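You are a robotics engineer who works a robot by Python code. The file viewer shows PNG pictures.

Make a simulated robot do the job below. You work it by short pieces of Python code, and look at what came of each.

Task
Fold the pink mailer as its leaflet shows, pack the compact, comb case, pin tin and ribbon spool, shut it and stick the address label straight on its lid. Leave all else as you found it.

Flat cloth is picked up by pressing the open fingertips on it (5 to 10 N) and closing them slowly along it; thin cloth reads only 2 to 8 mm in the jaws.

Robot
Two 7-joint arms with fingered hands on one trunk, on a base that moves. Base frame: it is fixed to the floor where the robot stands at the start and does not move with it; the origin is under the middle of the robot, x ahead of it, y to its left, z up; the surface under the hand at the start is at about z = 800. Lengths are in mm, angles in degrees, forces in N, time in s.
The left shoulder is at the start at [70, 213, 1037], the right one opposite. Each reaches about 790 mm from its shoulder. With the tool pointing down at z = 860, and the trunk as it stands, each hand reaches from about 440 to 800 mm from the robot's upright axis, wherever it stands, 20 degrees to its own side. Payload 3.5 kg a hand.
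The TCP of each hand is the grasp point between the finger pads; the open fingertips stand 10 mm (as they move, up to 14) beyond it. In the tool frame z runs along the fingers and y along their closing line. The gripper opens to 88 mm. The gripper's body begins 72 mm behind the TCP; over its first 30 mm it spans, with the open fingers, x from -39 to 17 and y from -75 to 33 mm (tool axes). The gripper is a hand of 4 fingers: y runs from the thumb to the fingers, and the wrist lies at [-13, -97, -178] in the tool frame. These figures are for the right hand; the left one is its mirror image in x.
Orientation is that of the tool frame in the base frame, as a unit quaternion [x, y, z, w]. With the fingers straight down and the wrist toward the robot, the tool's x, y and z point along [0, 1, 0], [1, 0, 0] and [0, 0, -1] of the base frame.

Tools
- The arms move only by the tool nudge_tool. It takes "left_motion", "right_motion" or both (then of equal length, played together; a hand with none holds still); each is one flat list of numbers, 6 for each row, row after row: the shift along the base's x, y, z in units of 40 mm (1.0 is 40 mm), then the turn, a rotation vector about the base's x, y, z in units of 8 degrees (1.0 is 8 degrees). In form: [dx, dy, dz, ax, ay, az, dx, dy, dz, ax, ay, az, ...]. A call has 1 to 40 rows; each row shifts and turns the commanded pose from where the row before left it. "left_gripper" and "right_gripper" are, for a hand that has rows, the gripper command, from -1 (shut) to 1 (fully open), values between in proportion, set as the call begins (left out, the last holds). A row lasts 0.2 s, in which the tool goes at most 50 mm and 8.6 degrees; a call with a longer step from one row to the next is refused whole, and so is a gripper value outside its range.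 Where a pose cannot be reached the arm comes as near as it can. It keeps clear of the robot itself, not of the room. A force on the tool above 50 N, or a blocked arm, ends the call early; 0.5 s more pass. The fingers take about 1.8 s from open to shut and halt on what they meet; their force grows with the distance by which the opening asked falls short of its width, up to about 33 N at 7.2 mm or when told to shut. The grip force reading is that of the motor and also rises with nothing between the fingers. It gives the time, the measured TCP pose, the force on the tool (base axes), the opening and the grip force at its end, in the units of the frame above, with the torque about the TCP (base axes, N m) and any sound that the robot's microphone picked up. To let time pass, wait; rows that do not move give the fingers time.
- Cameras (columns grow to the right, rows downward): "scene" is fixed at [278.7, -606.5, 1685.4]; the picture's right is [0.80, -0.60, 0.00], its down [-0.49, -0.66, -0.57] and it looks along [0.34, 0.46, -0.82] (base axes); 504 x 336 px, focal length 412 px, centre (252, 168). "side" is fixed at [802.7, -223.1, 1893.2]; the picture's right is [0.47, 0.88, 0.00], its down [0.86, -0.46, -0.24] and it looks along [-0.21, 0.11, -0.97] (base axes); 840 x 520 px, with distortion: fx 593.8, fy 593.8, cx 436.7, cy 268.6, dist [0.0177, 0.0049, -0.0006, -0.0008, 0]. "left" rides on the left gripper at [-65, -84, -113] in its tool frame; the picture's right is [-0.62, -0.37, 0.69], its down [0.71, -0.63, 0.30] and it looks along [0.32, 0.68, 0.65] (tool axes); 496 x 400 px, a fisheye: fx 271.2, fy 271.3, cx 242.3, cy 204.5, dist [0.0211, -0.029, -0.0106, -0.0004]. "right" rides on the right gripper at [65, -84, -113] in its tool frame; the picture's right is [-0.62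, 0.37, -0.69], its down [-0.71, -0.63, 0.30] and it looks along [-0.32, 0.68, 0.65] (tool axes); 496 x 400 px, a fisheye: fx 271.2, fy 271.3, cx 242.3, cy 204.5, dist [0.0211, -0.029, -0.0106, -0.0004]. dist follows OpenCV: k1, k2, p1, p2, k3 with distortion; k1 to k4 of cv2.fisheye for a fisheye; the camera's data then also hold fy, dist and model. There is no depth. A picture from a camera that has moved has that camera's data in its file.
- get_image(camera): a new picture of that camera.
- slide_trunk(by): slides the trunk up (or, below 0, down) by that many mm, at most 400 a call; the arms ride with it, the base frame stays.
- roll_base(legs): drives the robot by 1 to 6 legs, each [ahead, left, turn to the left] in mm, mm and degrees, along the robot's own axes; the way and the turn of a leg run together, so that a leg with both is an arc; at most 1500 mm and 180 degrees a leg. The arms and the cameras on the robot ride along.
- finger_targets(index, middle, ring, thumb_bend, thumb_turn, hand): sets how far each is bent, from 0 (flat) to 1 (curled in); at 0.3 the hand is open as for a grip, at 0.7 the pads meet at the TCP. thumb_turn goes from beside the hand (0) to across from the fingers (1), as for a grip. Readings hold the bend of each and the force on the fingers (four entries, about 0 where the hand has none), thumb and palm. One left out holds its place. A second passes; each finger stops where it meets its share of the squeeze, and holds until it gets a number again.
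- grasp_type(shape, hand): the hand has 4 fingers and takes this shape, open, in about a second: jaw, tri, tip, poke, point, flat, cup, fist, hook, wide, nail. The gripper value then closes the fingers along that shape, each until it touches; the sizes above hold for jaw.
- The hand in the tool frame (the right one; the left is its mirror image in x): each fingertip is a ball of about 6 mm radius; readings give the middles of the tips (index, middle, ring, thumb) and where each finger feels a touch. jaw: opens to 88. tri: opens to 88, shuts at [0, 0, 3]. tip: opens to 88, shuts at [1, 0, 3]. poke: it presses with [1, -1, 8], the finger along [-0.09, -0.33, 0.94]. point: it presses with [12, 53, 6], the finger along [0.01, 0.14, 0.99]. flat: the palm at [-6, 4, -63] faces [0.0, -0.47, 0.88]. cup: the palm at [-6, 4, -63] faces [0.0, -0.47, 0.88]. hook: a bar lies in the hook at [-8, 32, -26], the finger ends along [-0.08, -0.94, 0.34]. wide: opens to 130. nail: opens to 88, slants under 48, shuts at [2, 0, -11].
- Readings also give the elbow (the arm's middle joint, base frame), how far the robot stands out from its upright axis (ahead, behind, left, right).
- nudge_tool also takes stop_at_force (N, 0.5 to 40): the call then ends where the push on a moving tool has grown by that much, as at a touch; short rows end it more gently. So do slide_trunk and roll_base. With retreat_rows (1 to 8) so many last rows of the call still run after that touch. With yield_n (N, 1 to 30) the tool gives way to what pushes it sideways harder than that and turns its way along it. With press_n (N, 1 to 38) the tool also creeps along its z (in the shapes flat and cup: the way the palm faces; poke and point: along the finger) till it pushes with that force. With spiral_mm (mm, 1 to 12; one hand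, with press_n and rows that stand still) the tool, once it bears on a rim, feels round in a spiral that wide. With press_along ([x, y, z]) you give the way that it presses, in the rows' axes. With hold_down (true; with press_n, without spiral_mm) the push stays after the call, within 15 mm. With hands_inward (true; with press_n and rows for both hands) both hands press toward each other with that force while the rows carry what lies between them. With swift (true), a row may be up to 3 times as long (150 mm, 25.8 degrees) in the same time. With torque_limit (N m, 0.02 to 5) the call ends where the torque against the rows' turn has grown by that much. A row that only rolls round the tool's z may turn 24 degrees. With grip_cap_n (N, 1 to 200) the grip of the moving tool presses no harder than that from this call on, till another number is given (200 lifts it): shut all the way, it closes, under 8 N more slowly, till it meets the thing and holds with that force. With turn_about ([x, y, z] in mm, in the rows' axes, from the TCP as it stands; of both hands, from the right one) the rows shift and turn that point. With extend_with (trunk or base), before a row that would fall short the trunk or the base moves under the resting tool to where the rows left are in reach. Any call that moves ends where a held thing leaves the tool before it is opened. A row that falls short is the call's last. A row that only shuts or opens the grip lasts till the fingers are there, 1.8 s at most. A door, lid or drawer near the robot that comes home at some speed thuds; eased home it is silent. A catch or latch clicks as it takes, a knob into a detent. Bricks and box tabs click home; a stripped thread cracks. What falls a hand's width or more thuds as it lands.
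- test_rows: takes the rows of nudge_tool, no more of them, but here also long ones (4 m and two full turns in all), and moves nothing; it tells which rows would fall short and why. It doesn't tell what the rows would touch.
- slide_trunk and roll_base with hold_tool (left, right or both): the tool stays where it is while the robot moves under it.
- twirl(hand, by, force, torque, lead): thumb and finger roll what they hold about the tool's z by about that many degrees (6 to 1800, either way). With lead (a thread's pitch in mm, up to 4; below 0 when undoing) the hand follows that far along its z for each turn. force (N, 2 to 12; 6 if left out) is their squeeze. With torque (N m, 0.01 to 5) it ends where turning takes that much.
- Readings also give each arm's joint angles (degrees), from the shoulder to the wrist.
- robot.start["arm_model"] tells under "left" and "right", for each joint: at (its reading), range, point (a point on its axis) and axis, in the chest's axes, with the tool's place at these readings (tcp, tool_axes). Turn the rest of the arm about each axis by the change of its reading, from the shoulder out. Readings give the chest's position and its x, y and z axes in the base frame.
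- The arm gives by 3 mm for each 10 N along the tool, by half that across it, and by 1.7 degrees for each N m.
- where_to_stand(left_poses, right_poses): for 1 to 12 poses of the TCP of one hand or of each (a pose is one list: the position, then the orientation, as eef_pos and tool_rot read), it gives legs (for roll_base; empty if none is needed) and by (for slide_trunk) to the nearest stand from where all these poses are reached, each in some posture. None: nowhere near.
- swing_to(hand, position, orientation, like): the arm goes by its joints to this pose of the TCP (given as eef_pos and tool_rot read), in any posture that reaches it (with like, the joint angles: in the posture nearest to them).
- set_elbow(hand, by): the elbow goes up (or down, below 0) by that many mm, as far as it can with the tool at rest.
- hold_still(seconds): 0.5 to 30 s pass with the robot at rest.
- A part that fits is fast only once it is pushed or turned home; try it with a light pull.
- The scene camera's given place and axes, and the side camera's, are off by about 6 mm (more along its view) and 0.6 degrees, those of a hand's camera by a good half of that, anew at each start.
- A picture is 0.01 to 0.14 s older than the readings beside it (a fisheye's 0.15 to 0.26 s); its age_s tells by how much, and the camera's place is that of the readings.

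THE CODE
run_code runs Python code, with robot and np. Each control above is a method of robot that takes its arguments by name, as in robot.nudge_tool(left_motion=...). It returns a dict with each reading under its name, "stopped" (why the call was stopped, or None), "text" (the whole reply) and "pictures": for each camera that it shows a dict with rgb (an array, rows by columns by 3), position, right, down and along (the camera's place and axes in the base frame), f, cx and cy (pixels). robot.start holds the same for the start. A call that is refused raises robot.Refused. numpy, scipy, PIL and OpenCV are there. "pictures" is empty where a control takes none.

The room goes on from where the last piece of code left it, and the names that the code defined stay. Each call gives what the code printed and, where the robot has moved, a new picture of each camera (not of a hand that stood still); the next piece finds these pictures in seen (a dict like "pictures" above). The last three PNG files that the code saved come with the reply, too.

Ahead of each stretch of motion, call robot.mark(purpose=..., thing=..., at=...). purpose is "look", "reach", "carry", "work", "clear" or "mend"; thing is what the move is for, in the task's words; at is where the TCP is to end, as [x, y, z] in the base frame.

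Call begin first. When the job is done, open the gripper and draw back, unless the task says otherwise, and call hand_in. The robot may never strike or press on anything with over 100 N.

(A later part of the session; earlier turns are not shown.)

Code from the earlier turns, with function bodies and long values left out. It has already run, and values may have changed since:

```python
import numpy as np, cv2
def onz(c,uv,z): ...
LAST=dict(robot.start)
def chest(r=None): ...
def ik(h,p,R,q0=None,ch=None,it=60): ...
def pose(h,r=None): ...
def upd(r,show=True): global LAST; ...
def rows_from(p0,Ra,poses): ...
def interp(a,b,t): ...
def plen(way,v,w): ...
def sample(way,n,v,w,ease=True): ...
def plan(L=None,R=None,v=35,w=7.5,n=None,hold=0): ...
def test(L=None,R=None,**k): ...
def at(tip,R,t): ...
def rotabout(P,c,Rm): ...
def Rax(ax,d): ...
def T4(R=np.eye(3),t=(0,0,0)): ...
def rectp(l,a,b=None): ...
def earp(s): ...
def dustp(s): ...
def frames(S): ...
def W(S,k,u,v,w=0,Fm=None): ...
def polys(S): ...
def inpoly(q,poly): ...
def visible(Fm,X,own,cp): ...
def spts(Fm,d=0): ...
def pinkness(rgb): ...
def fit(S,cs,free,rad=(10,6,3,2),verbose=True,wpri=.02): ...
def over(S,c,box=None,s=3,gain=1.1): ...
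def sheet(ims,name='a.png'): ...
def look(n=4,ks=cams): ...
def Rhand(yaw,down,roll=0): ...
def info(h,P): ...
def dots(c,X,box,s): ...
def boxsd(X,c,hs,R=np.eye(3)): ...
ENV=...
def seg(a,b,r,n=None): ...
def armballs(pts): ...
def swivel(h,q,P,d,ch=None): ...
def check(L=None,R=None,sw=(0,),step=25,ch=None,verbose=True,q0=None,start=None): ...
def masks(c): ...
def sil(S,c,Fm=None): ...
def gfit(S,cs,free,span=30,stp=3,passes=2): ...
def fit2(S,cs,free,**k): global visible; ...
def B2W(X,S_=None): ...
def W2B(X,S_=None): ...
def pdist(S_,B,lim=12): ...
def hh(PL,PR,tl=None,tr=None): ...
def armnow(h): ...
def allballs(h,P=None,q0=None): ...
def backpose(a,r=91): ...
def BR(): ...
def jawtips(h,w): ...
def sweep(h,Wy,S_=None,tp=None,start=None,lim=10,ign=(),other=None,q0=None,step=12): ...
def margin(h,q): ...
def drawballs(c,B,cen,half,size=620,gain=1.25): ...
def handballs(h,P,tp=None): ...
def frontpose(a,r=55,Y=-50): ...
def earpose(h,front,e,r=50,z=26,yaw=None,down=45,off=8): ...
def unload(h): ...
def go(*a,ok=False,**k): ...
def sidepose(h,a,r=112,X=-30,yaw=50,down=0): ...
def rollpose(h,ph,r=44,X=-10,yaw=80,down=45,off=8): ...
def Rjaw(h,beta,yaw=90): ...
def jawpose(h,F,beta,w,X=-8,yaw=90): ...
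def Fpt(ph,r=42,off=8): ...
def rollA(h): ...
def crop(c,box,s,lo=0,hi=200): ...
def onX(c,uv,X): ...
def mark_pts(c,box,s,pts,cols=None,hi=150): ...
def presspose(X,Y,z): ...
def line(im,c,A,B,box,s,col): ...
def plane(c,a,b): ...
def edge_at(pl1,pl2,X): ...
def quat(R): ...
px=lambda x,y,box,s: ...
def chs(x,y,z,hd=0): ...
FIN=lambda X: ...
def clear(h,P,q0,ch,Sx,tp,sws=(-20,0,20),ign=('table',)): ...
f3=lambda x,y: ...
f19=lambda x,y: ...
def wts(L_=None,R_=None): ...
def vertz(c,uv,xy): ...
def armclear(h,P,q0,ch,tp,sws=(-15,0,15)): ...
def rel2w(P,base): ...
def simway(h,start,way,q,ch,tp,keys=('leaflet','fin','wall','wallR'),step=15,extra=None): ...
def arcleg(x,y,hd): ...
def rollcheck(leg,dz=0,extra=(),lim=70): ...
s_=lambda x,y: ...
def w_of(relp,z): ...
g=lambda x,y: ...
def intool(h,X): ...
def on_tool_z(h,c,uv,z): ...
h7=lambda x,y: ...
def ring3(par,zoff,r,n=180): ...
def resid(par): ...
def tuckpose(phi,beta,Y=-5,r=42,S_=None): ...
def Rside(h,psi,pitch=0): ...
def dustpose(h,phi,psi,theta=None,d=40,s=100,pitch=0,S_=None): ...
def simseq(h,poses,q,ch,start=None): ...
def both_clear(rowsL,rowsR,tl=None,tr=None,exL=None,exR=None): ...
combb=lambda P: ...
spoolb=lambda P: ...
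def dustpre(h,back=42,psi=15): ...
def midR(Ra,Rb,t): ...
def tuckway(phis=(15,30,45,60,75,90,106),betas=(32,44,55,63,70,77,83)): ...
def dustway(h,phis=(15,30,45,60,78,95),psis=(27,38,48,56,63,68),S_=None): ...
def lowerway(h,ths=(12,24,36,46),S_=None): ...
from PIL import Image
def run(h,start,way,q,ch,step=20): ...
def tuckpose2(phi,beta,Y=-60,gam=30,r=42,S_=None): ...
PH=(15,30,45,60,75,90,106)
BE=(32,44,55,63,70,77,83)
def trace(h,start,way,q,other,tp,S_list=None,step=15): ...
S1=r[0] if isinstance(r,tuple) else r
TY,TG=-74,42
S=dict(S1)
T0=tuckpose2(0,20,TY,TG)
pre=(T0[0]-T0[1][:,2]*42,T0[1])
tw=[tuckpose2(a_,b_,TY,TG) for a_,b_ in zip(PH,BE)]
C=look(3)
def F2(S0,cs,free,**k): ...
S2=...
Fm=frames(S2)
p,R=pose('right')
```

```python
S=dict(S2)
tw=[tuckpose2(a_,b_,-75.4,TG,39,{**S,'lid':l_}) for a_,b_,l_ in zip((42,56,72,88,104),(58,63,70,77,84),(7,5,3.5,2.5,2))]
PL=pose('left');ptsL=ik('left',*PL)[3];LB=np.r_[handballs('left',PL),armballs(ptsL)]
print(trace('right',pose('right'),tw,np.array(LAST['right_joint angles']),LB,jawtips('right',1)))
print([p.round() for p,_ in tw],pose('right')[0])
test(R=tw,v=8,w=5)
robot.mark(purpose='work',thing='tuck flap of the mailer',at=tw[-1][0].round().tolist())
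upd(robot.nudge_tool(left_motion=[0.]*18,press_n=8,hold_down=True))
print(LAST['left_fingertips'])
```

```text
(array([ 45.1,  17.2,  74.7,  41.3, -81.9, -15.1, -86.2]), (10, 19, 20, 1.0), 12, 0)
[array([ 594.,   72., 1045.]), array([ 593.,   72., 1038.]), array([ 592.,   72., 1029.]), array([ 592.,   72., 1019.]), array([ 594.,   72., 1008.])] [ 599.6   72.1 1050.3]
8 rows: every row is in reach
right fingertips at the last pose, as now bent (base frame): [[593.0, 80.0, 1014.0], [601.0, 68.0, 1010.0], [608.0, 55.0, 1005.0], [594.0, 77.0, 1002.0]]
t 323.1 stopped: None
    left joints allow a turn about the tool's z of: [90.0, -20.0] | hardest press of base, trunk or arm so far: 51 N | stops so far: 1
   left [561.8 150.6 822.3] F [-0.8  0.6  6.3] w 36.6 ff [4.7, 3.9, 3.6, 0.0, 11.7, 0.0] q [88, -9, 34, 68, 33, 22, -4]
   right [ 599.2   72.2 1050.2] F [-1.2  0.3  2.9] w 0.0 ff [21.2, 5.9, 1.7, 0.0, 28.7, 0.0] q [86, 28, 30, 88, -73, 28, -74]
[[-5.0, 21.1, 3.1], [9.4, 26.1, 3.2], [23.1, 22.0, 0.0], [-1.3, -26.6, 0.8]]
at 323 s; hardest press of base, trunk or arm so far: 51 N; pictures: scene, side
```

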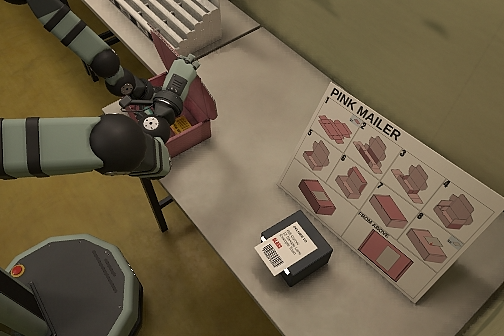

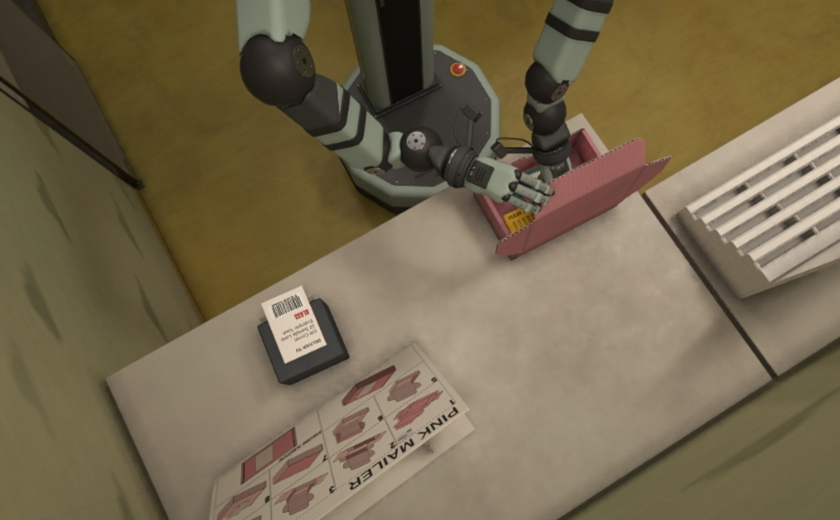

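```python
tw=[tuckpose2(a_,b_,-75.4,g_,39,{**S,'lid':l_}) for a_,b_,l_,g_ in zip((42,56,72,88,104),(57,62,69,76,83),(7,5,3.5,2.5,2),(42,43,44,45,46))]
print(trace('right',pose('right'),tw,np.array(LAST['right_joint angles']),LB,jawtips('right',1)))
go(R=tw,v=6,w=4)
print(LAST['right_finger forces'],LAST['right_fingertips'],LAST['right_touch'],LAST['right_moment'])
C=look(3)
S2={**S,'tuck':100,'lid':2}
for _ in range(2): S2=F2(S2,[C['side'],C['scene'],C['right']],['x','y','yaw','B','lid','tuck'])
Image.fromarray(over(S2,C['side'],s=900)).save('a.png')
Image.fromarray(over(S2,C['scene'],s=900)).save('b.png')
Image.fromarray(over(S2,C['right'],s=2)).save('c.png')
```

```text
(array([ 44.6,  14.7,  76.4,  33.4, -82. , -19.9, -77.9]), (18, 19, 20, 1.0), 15, 0)
t 325.8 stopped: None
    right joints allow a turn about the tool's z of: [340.0, -80.0] | hardest press of base, trunk or arm so far: 51 N | stops so far: 1
   left [561.8 150.4 821.8] F [-0.3 -0.1  6.7] w 36.6 ff [5.1, 4.1, 3.8, 0.1, 11.6, 0.0] q [87, -9, 34, 68, 33, 21, -4]
   right [ 593.3   72.9 1013.7] F [-1.4  0.9 10.1] w 0.0 ff [12.4, 9.2, 11.8, 0.1, 23.8, 0.0] q [47, 15, 69, 33, -85, -13, -77]
[12.4, 9.2, 11.8, 0.1, 23.8, 0.0] [[6.8, 2.8, 4.3], [-7.7, 4.7, 2.3], [-23.5, 6.8, 2.1], [-2.4, -6.4, 2.8]] [[5.2, -0.6, 4.4], [-8.9, 1.4, 3.2], [-24.3, 3.4, 1.8], [-2.1, -3.2, 1.8]] [-0.17, -0.24, -0.09]
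{'x': 549.7, 'y': 150.3, 'yaw': -0.8, 'B': 85.0, 'lid': 1.3, 'tuck': 98.7} n [411, 416, 110] med 0.47
{'x': 549.7, 'y': 150.2, 'yaw': -0.8, 'B': 85.0, 'lid': 1.2, 'tuck': 98.6} n [411, 418, 110] med 0.48
at 326 s; hardest press of base, trunk or arm so far: 51 N; pictures: scene, right, side, a.png, b.png, c.png
```

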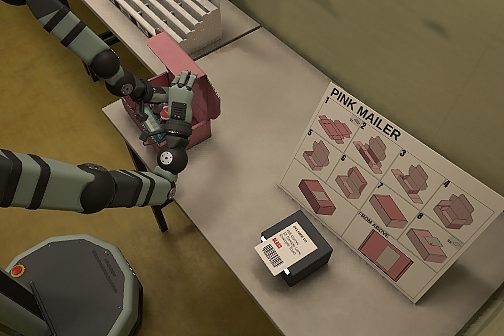

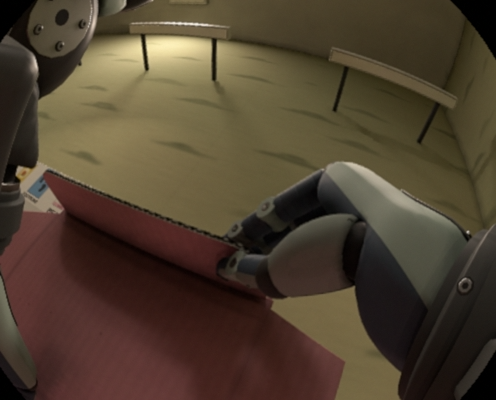

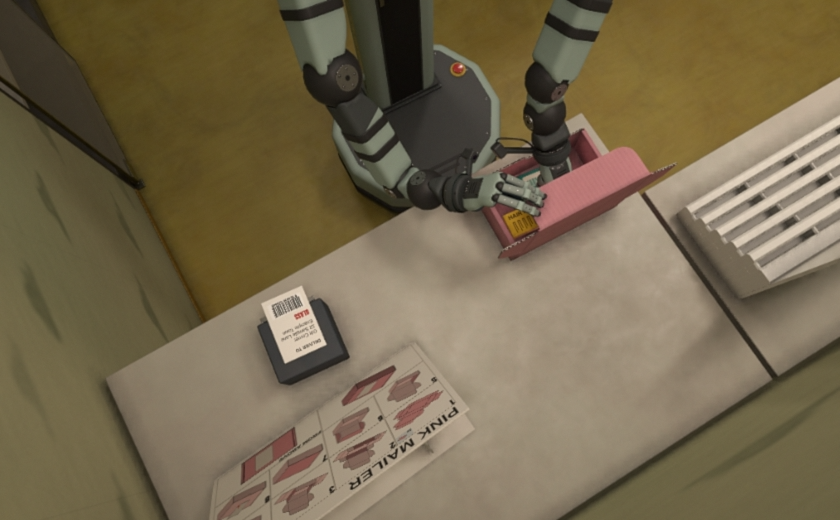

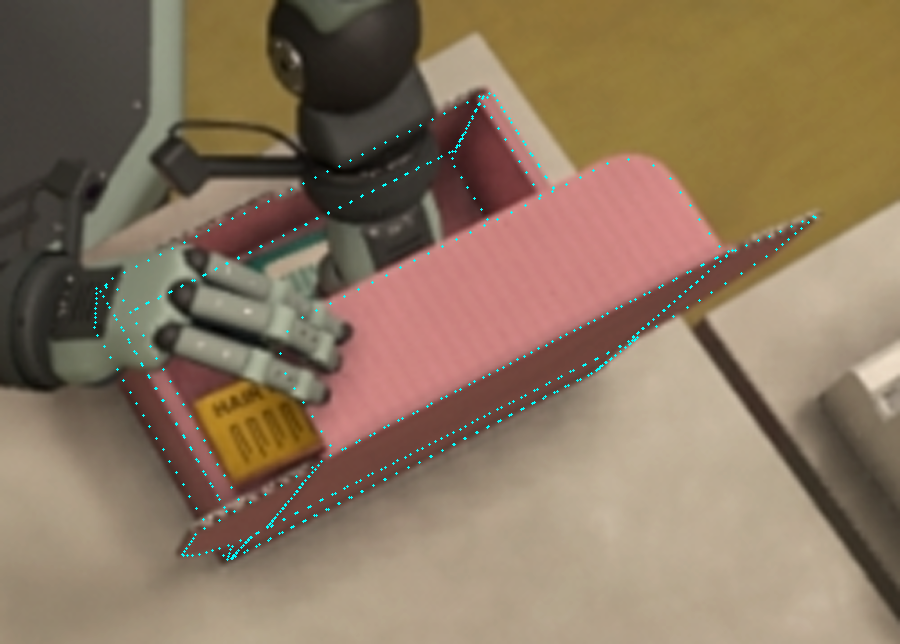

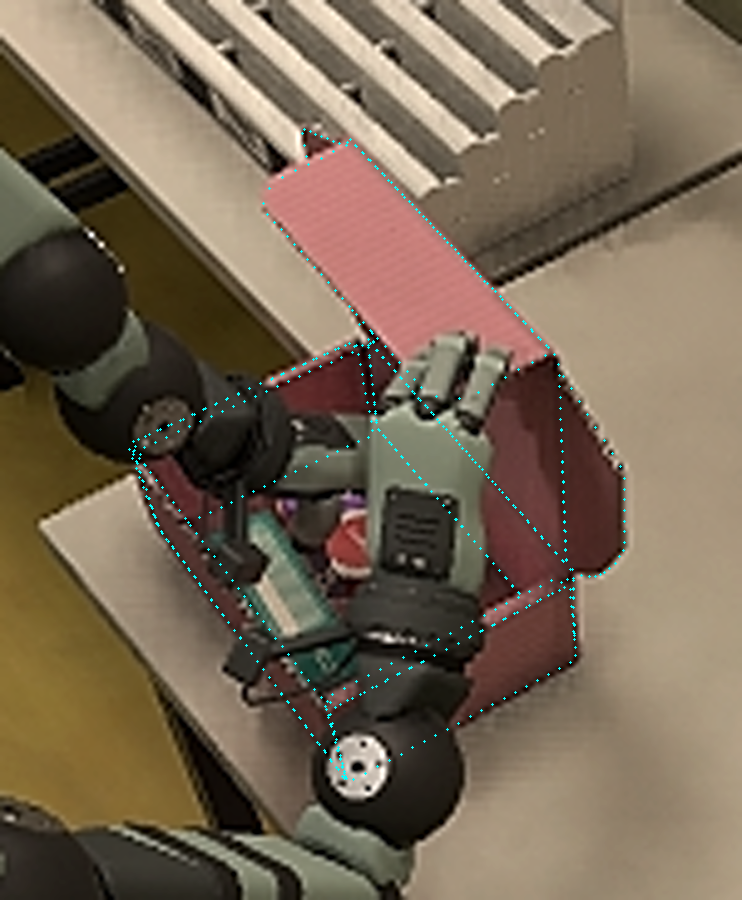

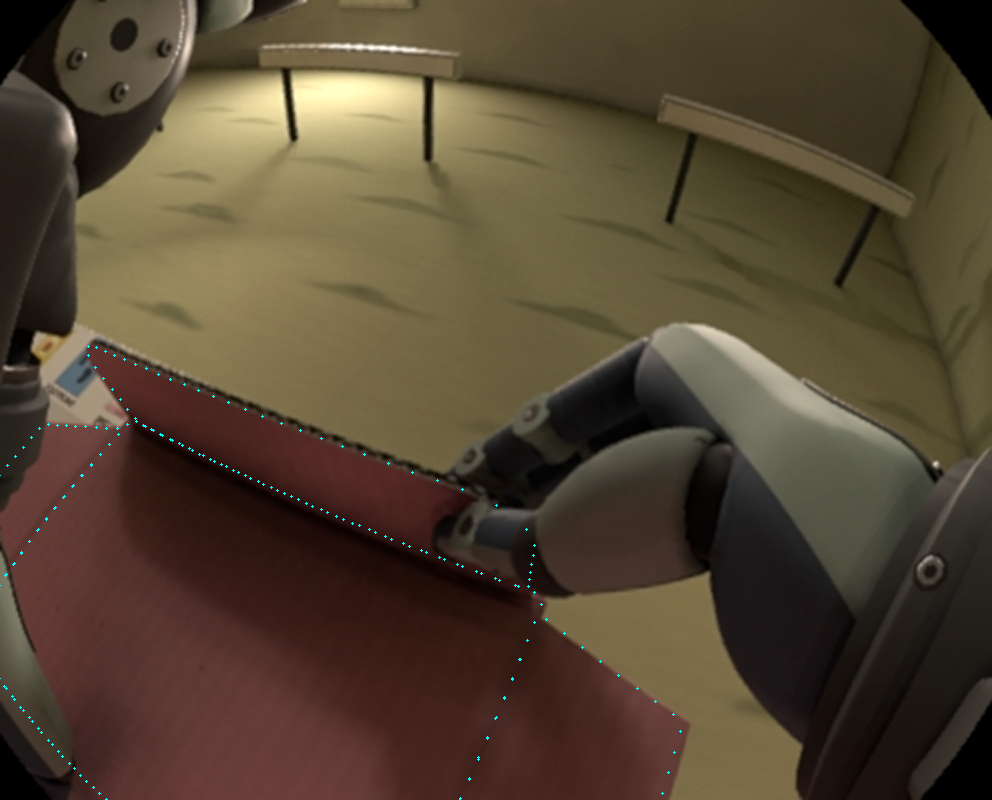

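```python
S=dict(S2)
c=C['left']
Image.fromarray(over(S,c,s=3,gain=1.5)).save('a.png')
for uv in [(383,218),(432,280),(217,398),(203,348)]:
    print([W2B(onz(c,np.array(uv,float),z)).round(1) for z in (818,824)])
```

```text
[array([-26.1, -63.7,  14. ]), array([-28.5, -63.9,  20. ])]
[array([-61. , -62.7,  14. ]), array([-61.6, -62.9,  20. ])]
[array([-51. ,  72.8,  14. ]), array([-52.2,  65.6,  20. ])]
[array([-16.3,  68.9,  14. ]), array([-19.3,  61.8,  20. ])]
at 326 s; hardest press of base, trunk or arm so far: 51 N; pictures: a.png
```

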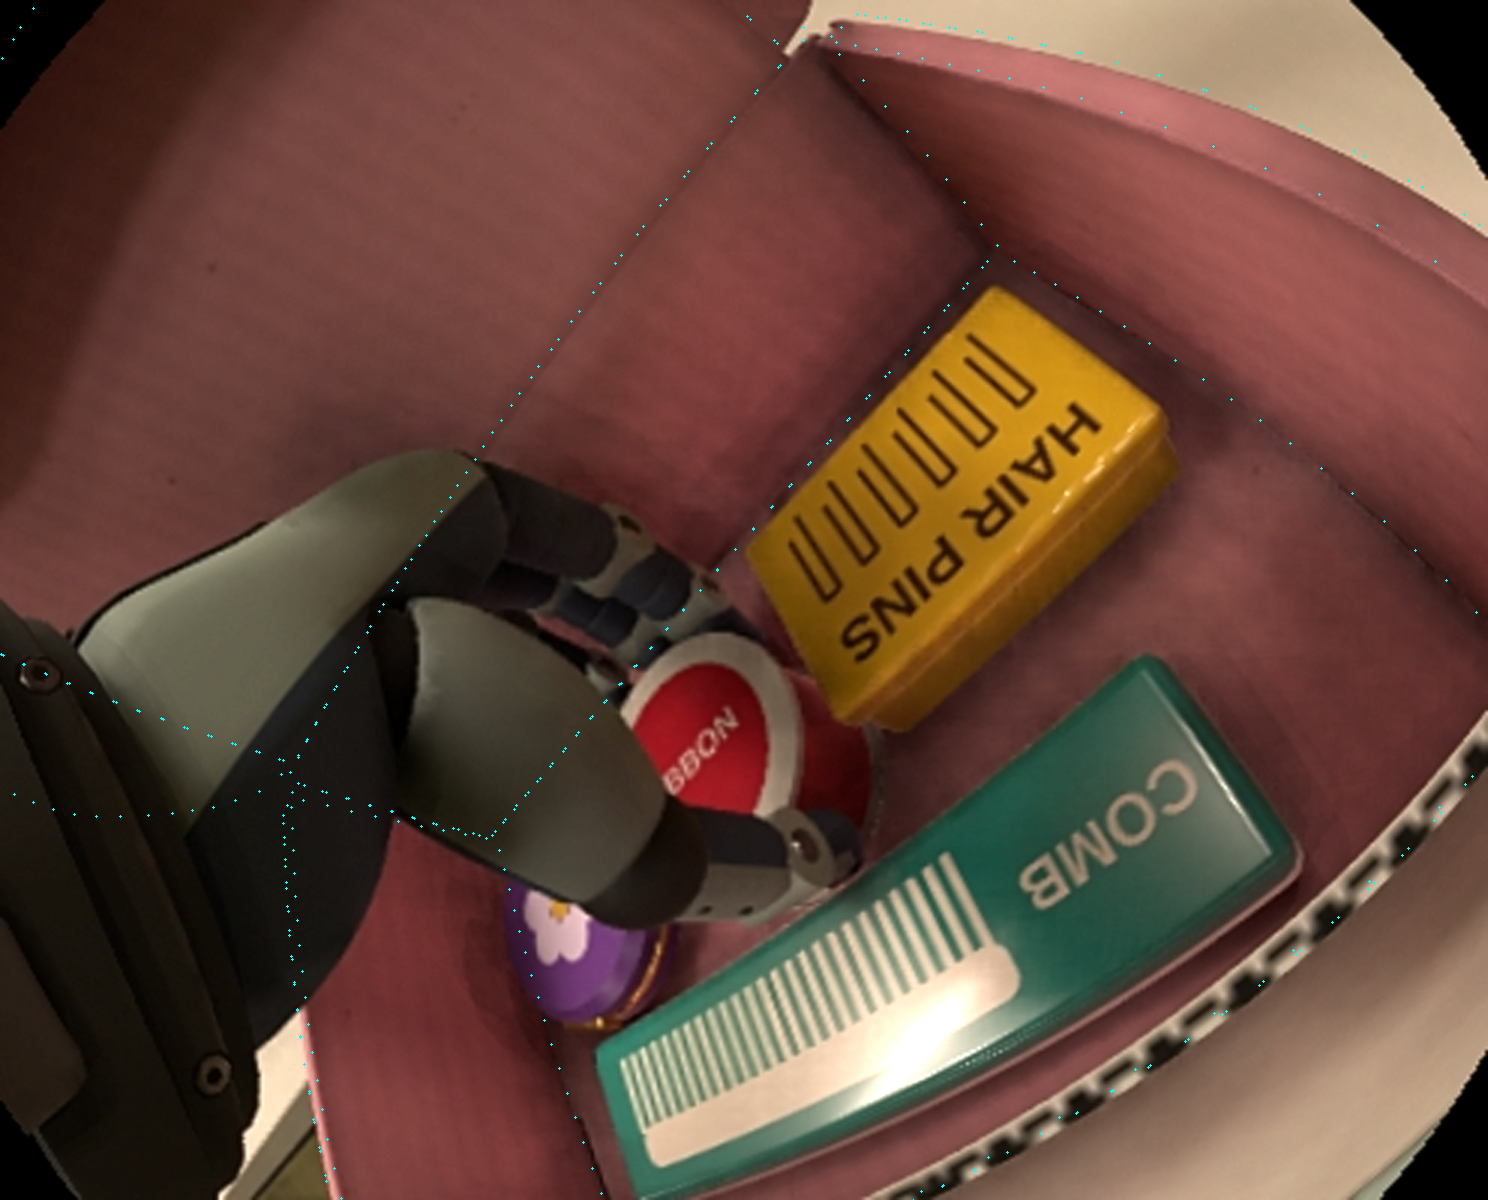

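```python
SR={**S,'tuck':57,'lid':2}
pL,RL=pose('left');pR,RR=pose('right')
l0=(pL+[10,0,1.5],RL)
DL=dustpose('left',0,15,S_=SR);DR=dustpose('right',0,15,S_=SR)
DLp=(DL[0]-DL[1][:,2]*42,DL[1]);DRp=(DR[0]-DR[1][:,2]*42,DR[1])
wl_=[(l0[0]+[-2,0,35],RL),(l0[0]+[-16,8,80],RL),(B2W([-12,90,132]),midR(RL,DLp[1],.35)),(B2W([15,195,158]),midR(RL,DLp[1],.8)),DLp,DL]
r0=(pR-RR[:,2]*52+[0,0,6],RR)
wr_=[(B2W([10,-170,195]),midR(RR,DRp[1],.5)),(B2W([55,-205,172]),midR(RR,DRp[1],.9)),DRp,DR]
sweep('left',wl_[:-1],S_=SR,tp=jawtips('left',56),start=l0,lim=15,ign=('floor',))
q=sweep('right',[r0],S_={**SR,'tuck':90},tp=jawtips('right',34),lim=10)
sweep('right',wr_[:-1],S_=SR,tp=jawtips('right',34),start=r0,lim=15,q0=q)
print(DL[0],DR[0])
# later stages, both arms
for h in ('left','right'):
    q=np.array(LAST[h+'_joint angles'])
    q,*a=run(h,pose(h),([l0]+wl_) if h=='left' else ([r0]+wr_),q,chest());print(h,q.round(),a)
    D=DL if h=='left' else DR
    q=simway(h,D,dustway(h,S_=SR),q,chest(),jawtips(h,1),keys=list(ENV))
    q=simway(h,dustway(h,S_=SR)[-1],lowerway(h,S_=SR),q,chest(),jawtips(h,1),keys=list(ENV))
```

```text
left q [59, 34, 55, 42, -60, -14, 15] {'B': (6, 33, [62, 10, 14], '@0.03'), 'lid': (7, 33, [-5, 10, 14], '@0.03')}
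right q [46, 30, 73, 60, -82, -18, -91] {}
right q [51, 41, 83, 59, -40, -20, -9] {}
[636.7 296.6 971. ] [632.7   1.6 971. ]
left [ 60.  31.  54.  44. -57. -10.  13.] [0, 14, 2, array([ 292.,  482., 1127.])]
   left [37, 17, 89, 73, -82, 39, -58] elbow [ 245.  411. 1041.] {'display': (43, 33, 0.08)}
   left [21, 15, 100, 74, -82, 22, -62] elbow [ 178.  401. 1001.] {}
right [ 52.  36.  83.  58. -39. -17. -11.] [0, 2, 5, array([ 268., -225., 1113.])]
   right [33, 11, 96, 71, -82, 34, -63] elbow [ 233. -104. 1028.] {}
   right [19, 9, 105, 70, -82, 19, -65] elbow [170. -93. 995.] {}
at 326 s; hardest press of base, trunk or arm so far: 51 N; pictures: none, as the robot has not moved
```

```python
robot.mark(purpose='clear',thing='tuck flap and ribbon spool',at=r0[0].round().tolist())
uL=unload('left')
go(L=[(pL+uL+[0,0,1.2],RL),(l0[0]+uL,RL)],R=[(pR+[0,0,7]-RR[:,2]*6,RR)],n=4,rg=34)
go(L=[pose('left')],R=[r0],n=4,lg=56)
print(LAST['left_fingertips'])
C=look(3)
S2={**S,'tuck':60,'lid':2}
for _ in range(2): S2=F2(S2,[C['side'],C['scene'],C['right']],['x','y','yaw','B','lid','tuck'])
Image.fromarray(over(S2,C['side'],s=900)).save('a.png')
Image.fromarray(over(S2,C['scene'],s=900)).save('b.png')
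Image.fromarray(over(S2,C['left'],s=2,gain=1.4)).save('c.png')
```

```text
t 327.1 stopped: None
    left joints allow a turn about the tool's z of: [90.0, -30.0] | right joints allow a turn about the tool's z of: [330.0, -70.0] | hardest press of base, trunk or arm so far: 51 N | stops so far: 1
   left [571.6 150.5 823.1] F [-0.4 -0.5  2.3] w 36.4 ff [4.6, 3.9, 3.8, 0.0, 11.3, 0.1] q [87, -9, 33, 65, 32, 20, -5]
   right [ 590.    67.9 1015.6] F [-0.2 -0.3  0.5] w 30.8 ff [0.0, 0.1, 0.0, 0.0, 0.1, 0.1] q [46, 21, 76, 46, -80, -18, -86]
t 328.9 stopped: None
    left joints allow a turn about the tool's z of: [90.0, -30.0] | right joints allow a turn about the tool's z of: [310.0, -110.0] | hardest press of base, trunk or arm so far: 51 N | stops so far: 1
   left [570.8 150.6 820.8] F [-0.1  0.2  0.2] w 55.3 ff [0.1, 0.5, 0.1, 0.0, 0.0, 0.1] q [87, -9, 33, 66, 33, 20, -5]
   right [ 556.4   37.9 1023.2] F [0.2 0.3 0.7] w 33.3 ff [0.0, 0.1, 0.0, 0.1, 0.1, 0.1] q [43, 32, 80, 65, -78, -23, -95]
[[-5.1, 33.8, 2.8], [9.5, 33.4, 2.9], [23.0, 34.4, 0.1], [0.9, -34.7, 1.7]]
{'x': 549.9, 'y': 150.3, 'yaw': -0.8, 'B': 84.8, 'lid': 0.8, 'tuck': 67.5} n [444, 465, 112] med 0.44
{'x': 549.9, 'y': 150.3, 'yaw': -0.8, 'B': 84.8, 'lid': 0.8, 'tuck': 67.7} n [445, 465, 112] med 0.44
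at 329 s; hardest press of base, trunk or arm so far: 51 N; pictures: scene, right, left, side, a.png, b.png, c.png
```

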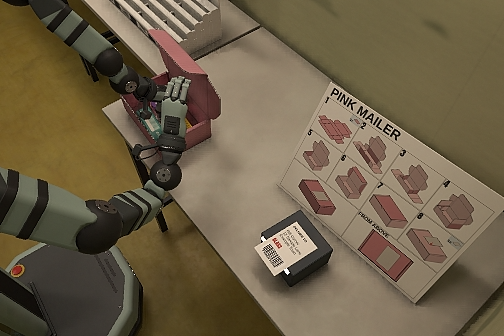

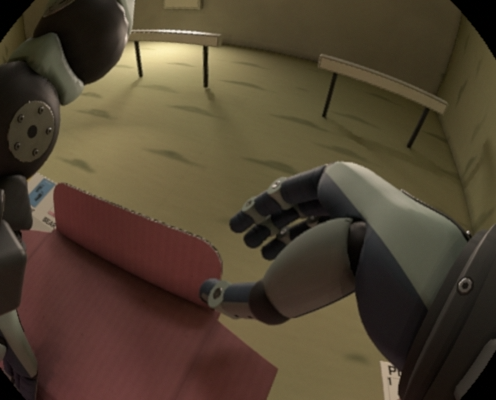

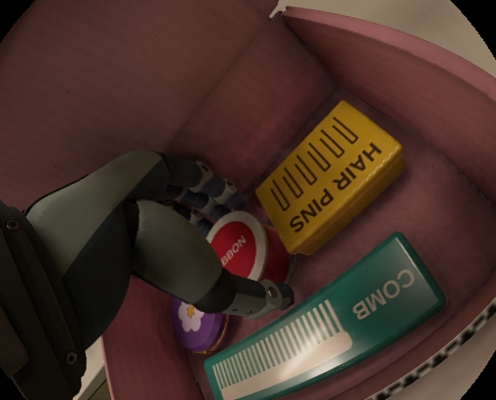

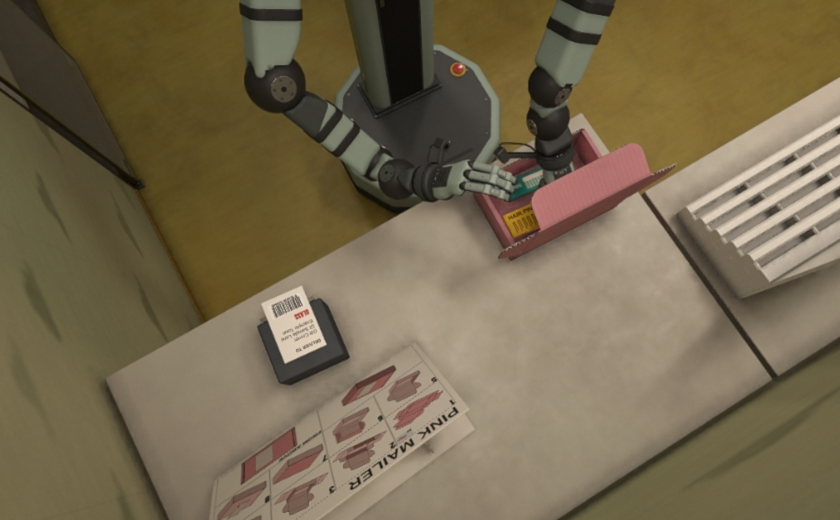

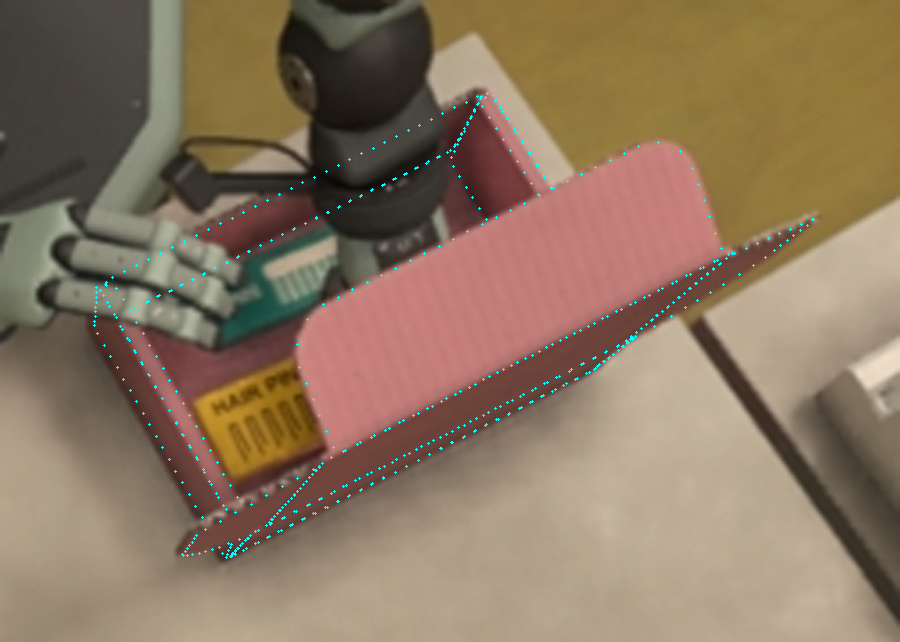

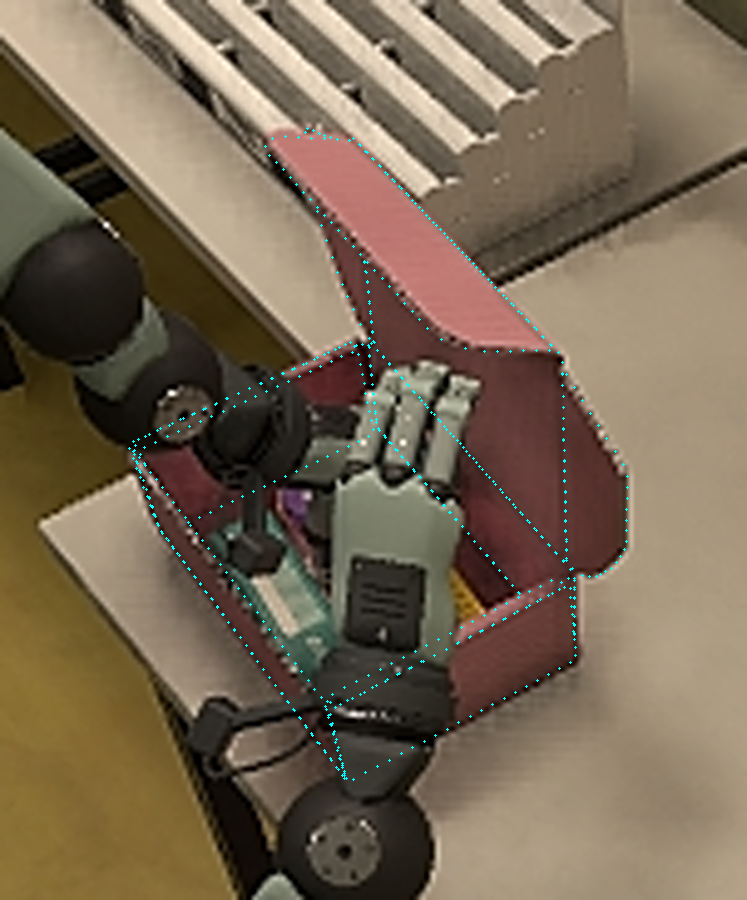

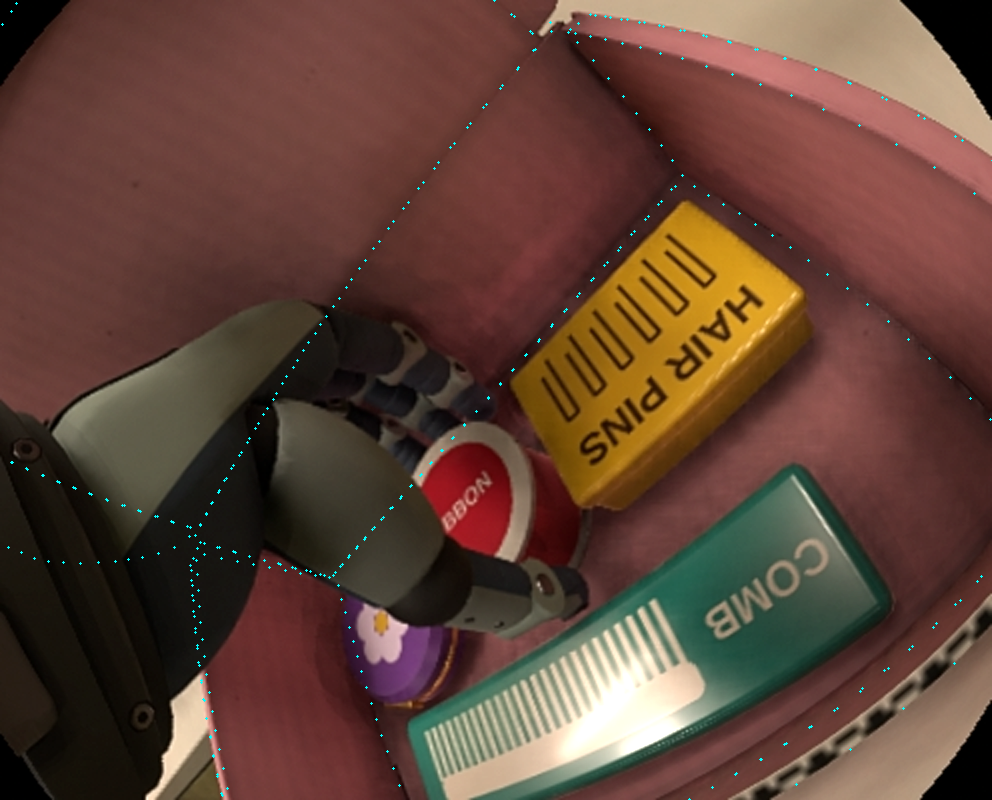

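```python
S=dict(S2)
pL,RL=pose('left')
DL=dustpose('left',0,15);DR=dustpose('right',0,15)
DLp=(DL[0]-DL[1][:,2]*42,DL[1]);DRp=(DR[0]-DR[1][:,2]*42,DR[1])
wl_=[(pL+[0,0,22],RL),(pL+[-3,0,42],RL),(pL+[-18,8,82],RL),(B2W([-14,90,132]),midR(RL,DLp[1],.35)),(B2W([15,195,158]),midR(RL,DLp[1],.8)),DLp,DL]
RR=pose('right')[1]
wr_=[(B2W([12,-170,198]),midR(RR,DRp[1],.45)),(B2W([55,-205,172]),midR(RR,DRp[1],.9)),DRp,DR]
sweep('left',wl_,tp=jawtips('left',56),lim=15,ign=('floor',))
sweep('right',wr_,tp=jawtips('right',34),lim=15)
rL=sample([pose('left')]+wl_,20,25,7.5);rR=sample([pose('right')]+wr_,20,25,7.5)
print(both_clear(rL,rR,jawtips('left',56),jawtips('right',34)))
rw={'left_motion':rows_from(*pose('left'),rL),'right_motion':rows_from(*pose('right'),rR)}
print(np.abs(np.array(rw['left_motion']).reshape(-1,6)).max(0),robot.test_rows(**rw)['text'])
```

```text
left q [60, 31, 55, 44, -57, -10, 13] {'B': (6, 33, [59, 10, 14], '@0.03'), 'lid': (8, 33, [3, 10, 15], '@0.06'), 'display': (19, 33, '@0.97')}
right q [49, 37, 91, 60, -33, -19, -16] {'dR': (12, 29, [67, 106, -17], '@0.91')}
[73, 70, 77, 91, 119, 154, 191, 228, 247, 268, 289, 309, 330, 350, 370, 362, 349, 322, 283, 263]
[0.6 0.6 0.6 0.8 0.1 0.1] every row is in reach
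left fingertips at the last pose, as now bent (base frame): [[673.0, 302.0, 977.0], [674.0, 302.0, 963.0], [673.0, 305.0, 949.0], [607.0, 286.0, 972.0]]
right fingertips at the last pose, as now bent (base frame): [[659.0, -2.0, 976.0], [659.0, -3.0, 962.0], [659.0, -6.0, 948.0], [614.0, 10.0, 971.0]]
at 329 s; hardest press of base, trunk or arm so far: 51 N; pictures: scene, side
```

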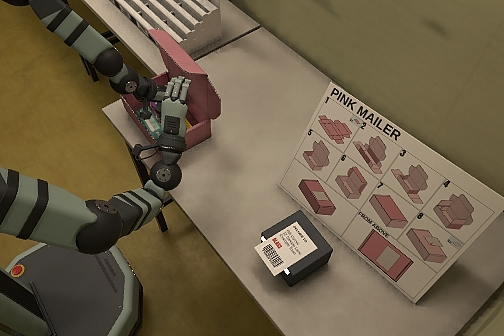

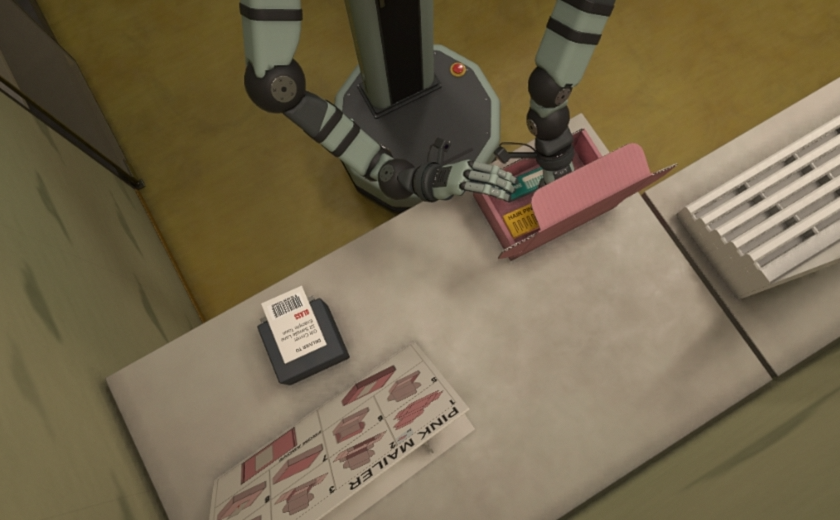

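```python
robot.mark(purpose='reach',thing='dust flaps of the lid',at=DL[0].round().tolist())
k=5*6
upd(robot.nudge_tool(left_motion=rw['left_motion'][:k],right_motion=rw['right_motion'][:k]),False)
assert not LAST['stopped']
go(L=wl_[3:],R=wr_[1:] if np.linalg.norm(pose('right')[0]-wr_[1][0])<np.linalg.norm(wr_[0][0]-wr_[1][0]) else wr_,v=27,lg=34)
C=look(3)
S2=F2(S,[C['side'],C['scene'],C['right'],C['left']],['x','y','yaw','B','lid','tuck','dL','dR'])
Image.fromarray(over(S2,C['side'],s=900)).save('a.png')
Image.fromarray(np.hstack([over(S2,C['left'],s=2,gain=1.3),over(S2,C['right'],s=2,gain=1.3)])).save('c.png')
```

```text
t 334.6 stopped: None
    left joints allow a turn about the tool's z of: [10.0, -100.0] | right joints allow a turn about the tool's z of: [110.0, -30.0] | hardest press of base, trunk or arm so far: 51 N | stops so far: 1
   left [639.8 298.7 970.1] F [-0.1  0.1  0.1] w 34.7 ff [0.1, 0.0, 0.1, 0.1, 0.0, 0.0] q [61, 31, 52, 44, -58, -9, 14]
   right [635.3   3.3 970.7] F [-0.2  0.4 -0.8] w 33.3 ff [0.0, 0.1, 0.1, 0.1, 0.0, 0.0] q [47, 37, 95, 61, -31, -20, -19]
{'x': 550.6, 'y': 150.1, 'yaw': -0.5, 'B': 84.1, 'lid': 2.2, 'tuck': 65.5, 'dL': -0.0, 'dR': 2.9} n [505, 576, 219, 242] med 0.47
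at 335 s; hardest press of base, trunk or arm so far: 51 N; pictures: scene, right, left, side, a.png, c.png
```

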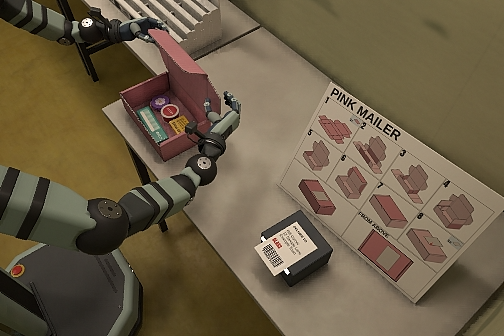

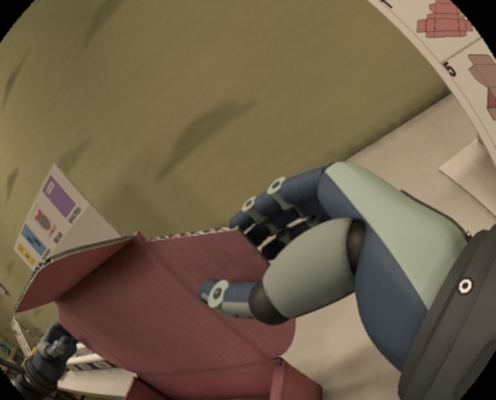

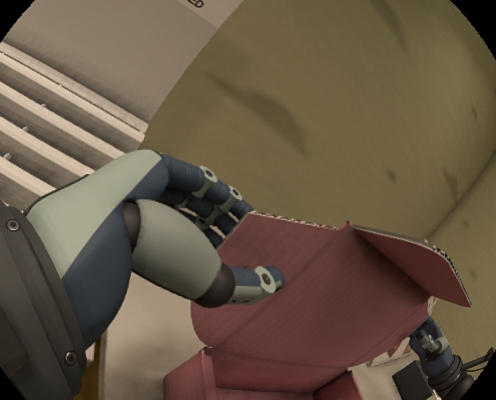

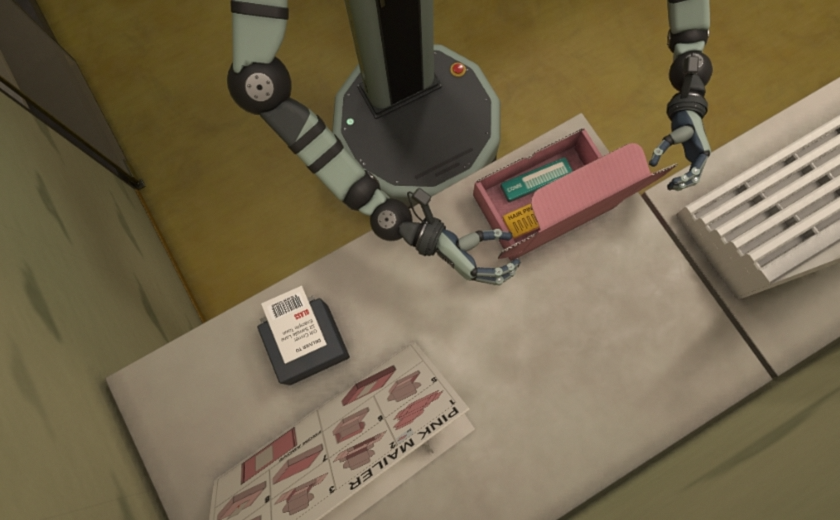

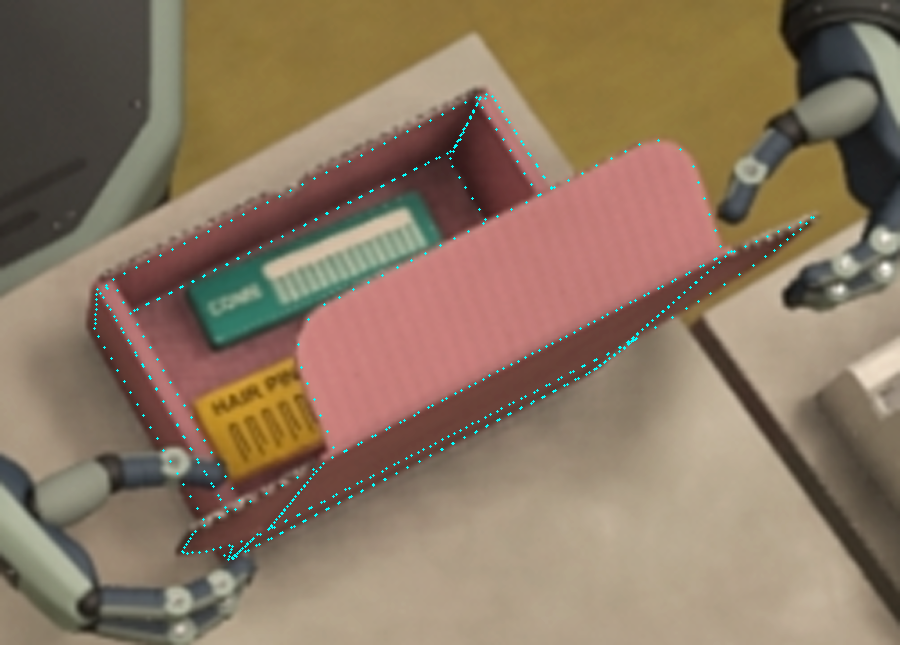

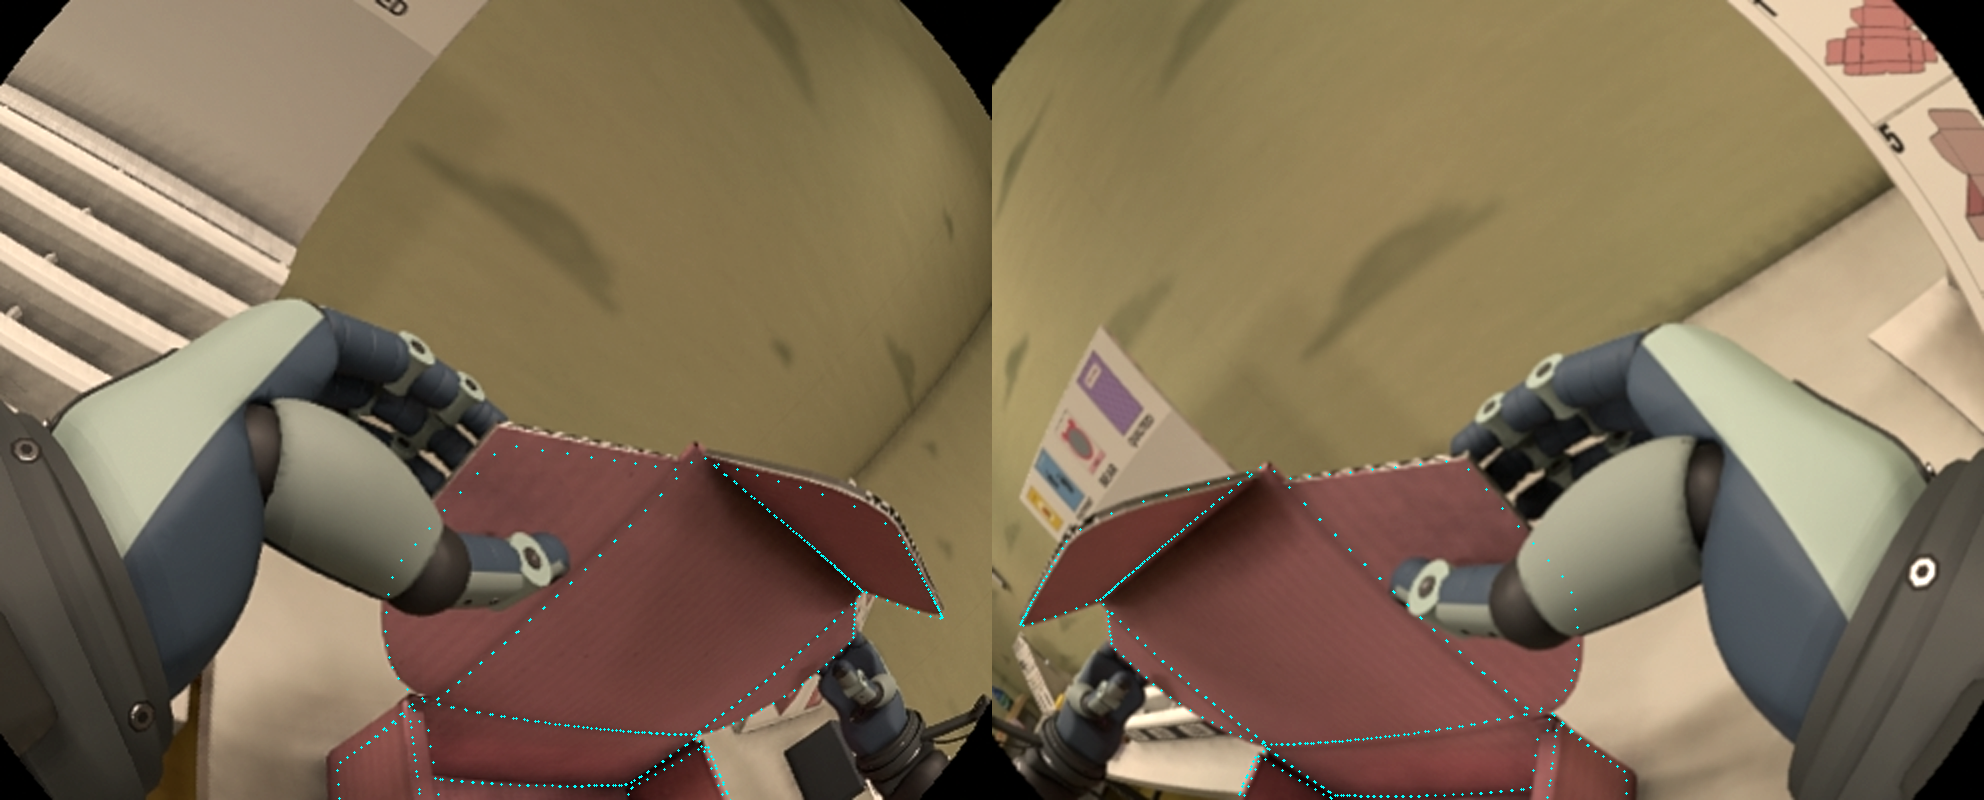

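```python
S.update({k:S2[k] for k in ('tuck',)});S['x']=550.2;S['yaw']=-.65
robot.mark(purpose='work',thing='dust flaps of the lid',at=dustpose('left',95,70)[0].round().tolist())
upd(robot.nudge_tool(left_motion=[0.]*6,right_motion=[0.]*6,left_gripper=-1,right_gripper=-1,grip_cap_n=22))
DS={}
for h,k in(('left','dL'),('right','dR')):
    p,R=pose(h);u=(np.linalg.inv(frames(S)[k])@np.r_[p+R@[0,-.5,3],1]);DS[h]=(u[0],abs(u[1]));print(h,u.round(1),LAST[h+'_moment'],LAST[h+'_fingertips'])
assert min(LAST['left_finger forces'][4],LAST['right_finger forces'][4])>8
wy={h:[dustpose(h,a,b_,d=DS[h][0]-1,s=DS[h][1]) for a,b_ in zip((15,30,45,62),(28,40,50,58))] for h in DS}
go(L=wy['left'],R=wy['right'],v=7,w=5)
for h in DS: print(h,LAST[h+'_moment'],LAST[h+'_touch'])
C=look(3)
S2={**S,'dL':60,'dR':60}
for _ in range(2): S2=F2(S2,[C['side'],C['scene'],C['right'],C['left']],['x','y','yaw','B','lid','tuck','dL','dR'])
Image.fromarray(over(S2,C['side'],s=900)).save('a.png')
Image.fromarray(np.hstack([over(S2,C['left'],s=2,gain=1.3),over(S2,C['right'],s=2,gain=1.3)])).save('c.png')
```

```text
t 336.8 stopped: None
    left joints allow a turn about the tool's z of: [10.0, -100.0] | right joints allow a turn about the tool's z of: [110.0, -30.0] | hardest press of base, trunk or arm so far: 51 N | stops so far: 1
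   left [640.1 298.2 970. ] F [ 0.  -1.4 -0.4] w 0.0 ff [11.6, 4.8, 3.8, 0.0, 19.5, 0.0] q [61, 31, 52, 44, -58, -9, 14]
   right [635.4   3.8 970.5] F [-0.4  1.5 -0.3] w 0.1 ff [14.6, 3.1, 3.9, 0.1, 21.8, 0.0] q [47, 37, 95, 61, -31, -20, -19]
left [ 41.3 -99.2  -1.7   1. ] [-0.04, -0.04, -0.02] [[-5.3, 4.0, 3.0], [7.4, 3.6, 1.4], [24.0, 2.4, 1.2], [-0.8, -7.4, 2.2]]
right [38.  99.6 -0.3  1. ] [-0.03, -0.03, 0.04] [[4.6, 1.6, 3.6], [-9.5, 2.1, 1.8], [-23.0, -0.3, 0.5], [0.6, -7.6, 2.3]]
t 339.1 stopped: None
    left joints allow a turn about the tool's z of: [60.0, -230.0] | right joints allow a turn about the tool's z of: [230.0, -60.0] | hardest press of base, trunk or arm so far: 51 N | stops so far: 1
   left [599.8 278.9 972.6] F [ 1.   3.7 -1.3] w 0.0 ff [11.8, 5.5, 6.0, 0.0, 19.9, 0.0] q [54, 27, 60, 78, -80, 49, -37]
   right [600.4  19.7 973.6] F [-0.5 -4.2  1. ] w 0.1 ff [13.3, 4.3, 6.3, 0.1, 20.3, 0.0] q [33, 24, 98, 81, -68, 29, -55]
left [0.09, -0.04, 0.03] [[-5.7, 0.1, 3.5], [7.6, -1.0, 3.7], [23.5, -2.6, 0.7], [-0.1, -4.2, 1.9]]
right [-0.1, -0.01, -0.04] [[5.8, -0.9, 5.0], [-8.0, -0.8, 1.6], [-22.1, -1.9, 0.1], [-0.1, -4.3, 1.8]]
{'x': 544.1, 'y': 149.7, 'yaw': 0.1, 'B': 86.3, 'lid': -3.4, 'tuck': 65.6, 'dL': 54.4, 'dR': 56.1} n [500, 564, 144, 186] med 0.51
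{'x': 543.8, 'y': 149.6, 'yaw': 0.2, 'B': 86.0, 'lid': -3.2, 'tuck': 65.6, 'dL': 53.6, 'dR': 56.1} n [499, 563, 142, 185] med 0.5
at 339 s; hardest press of base, trunk or arm so far: 51 N; pictures: scene, right, left, side, a.png, c.png
```

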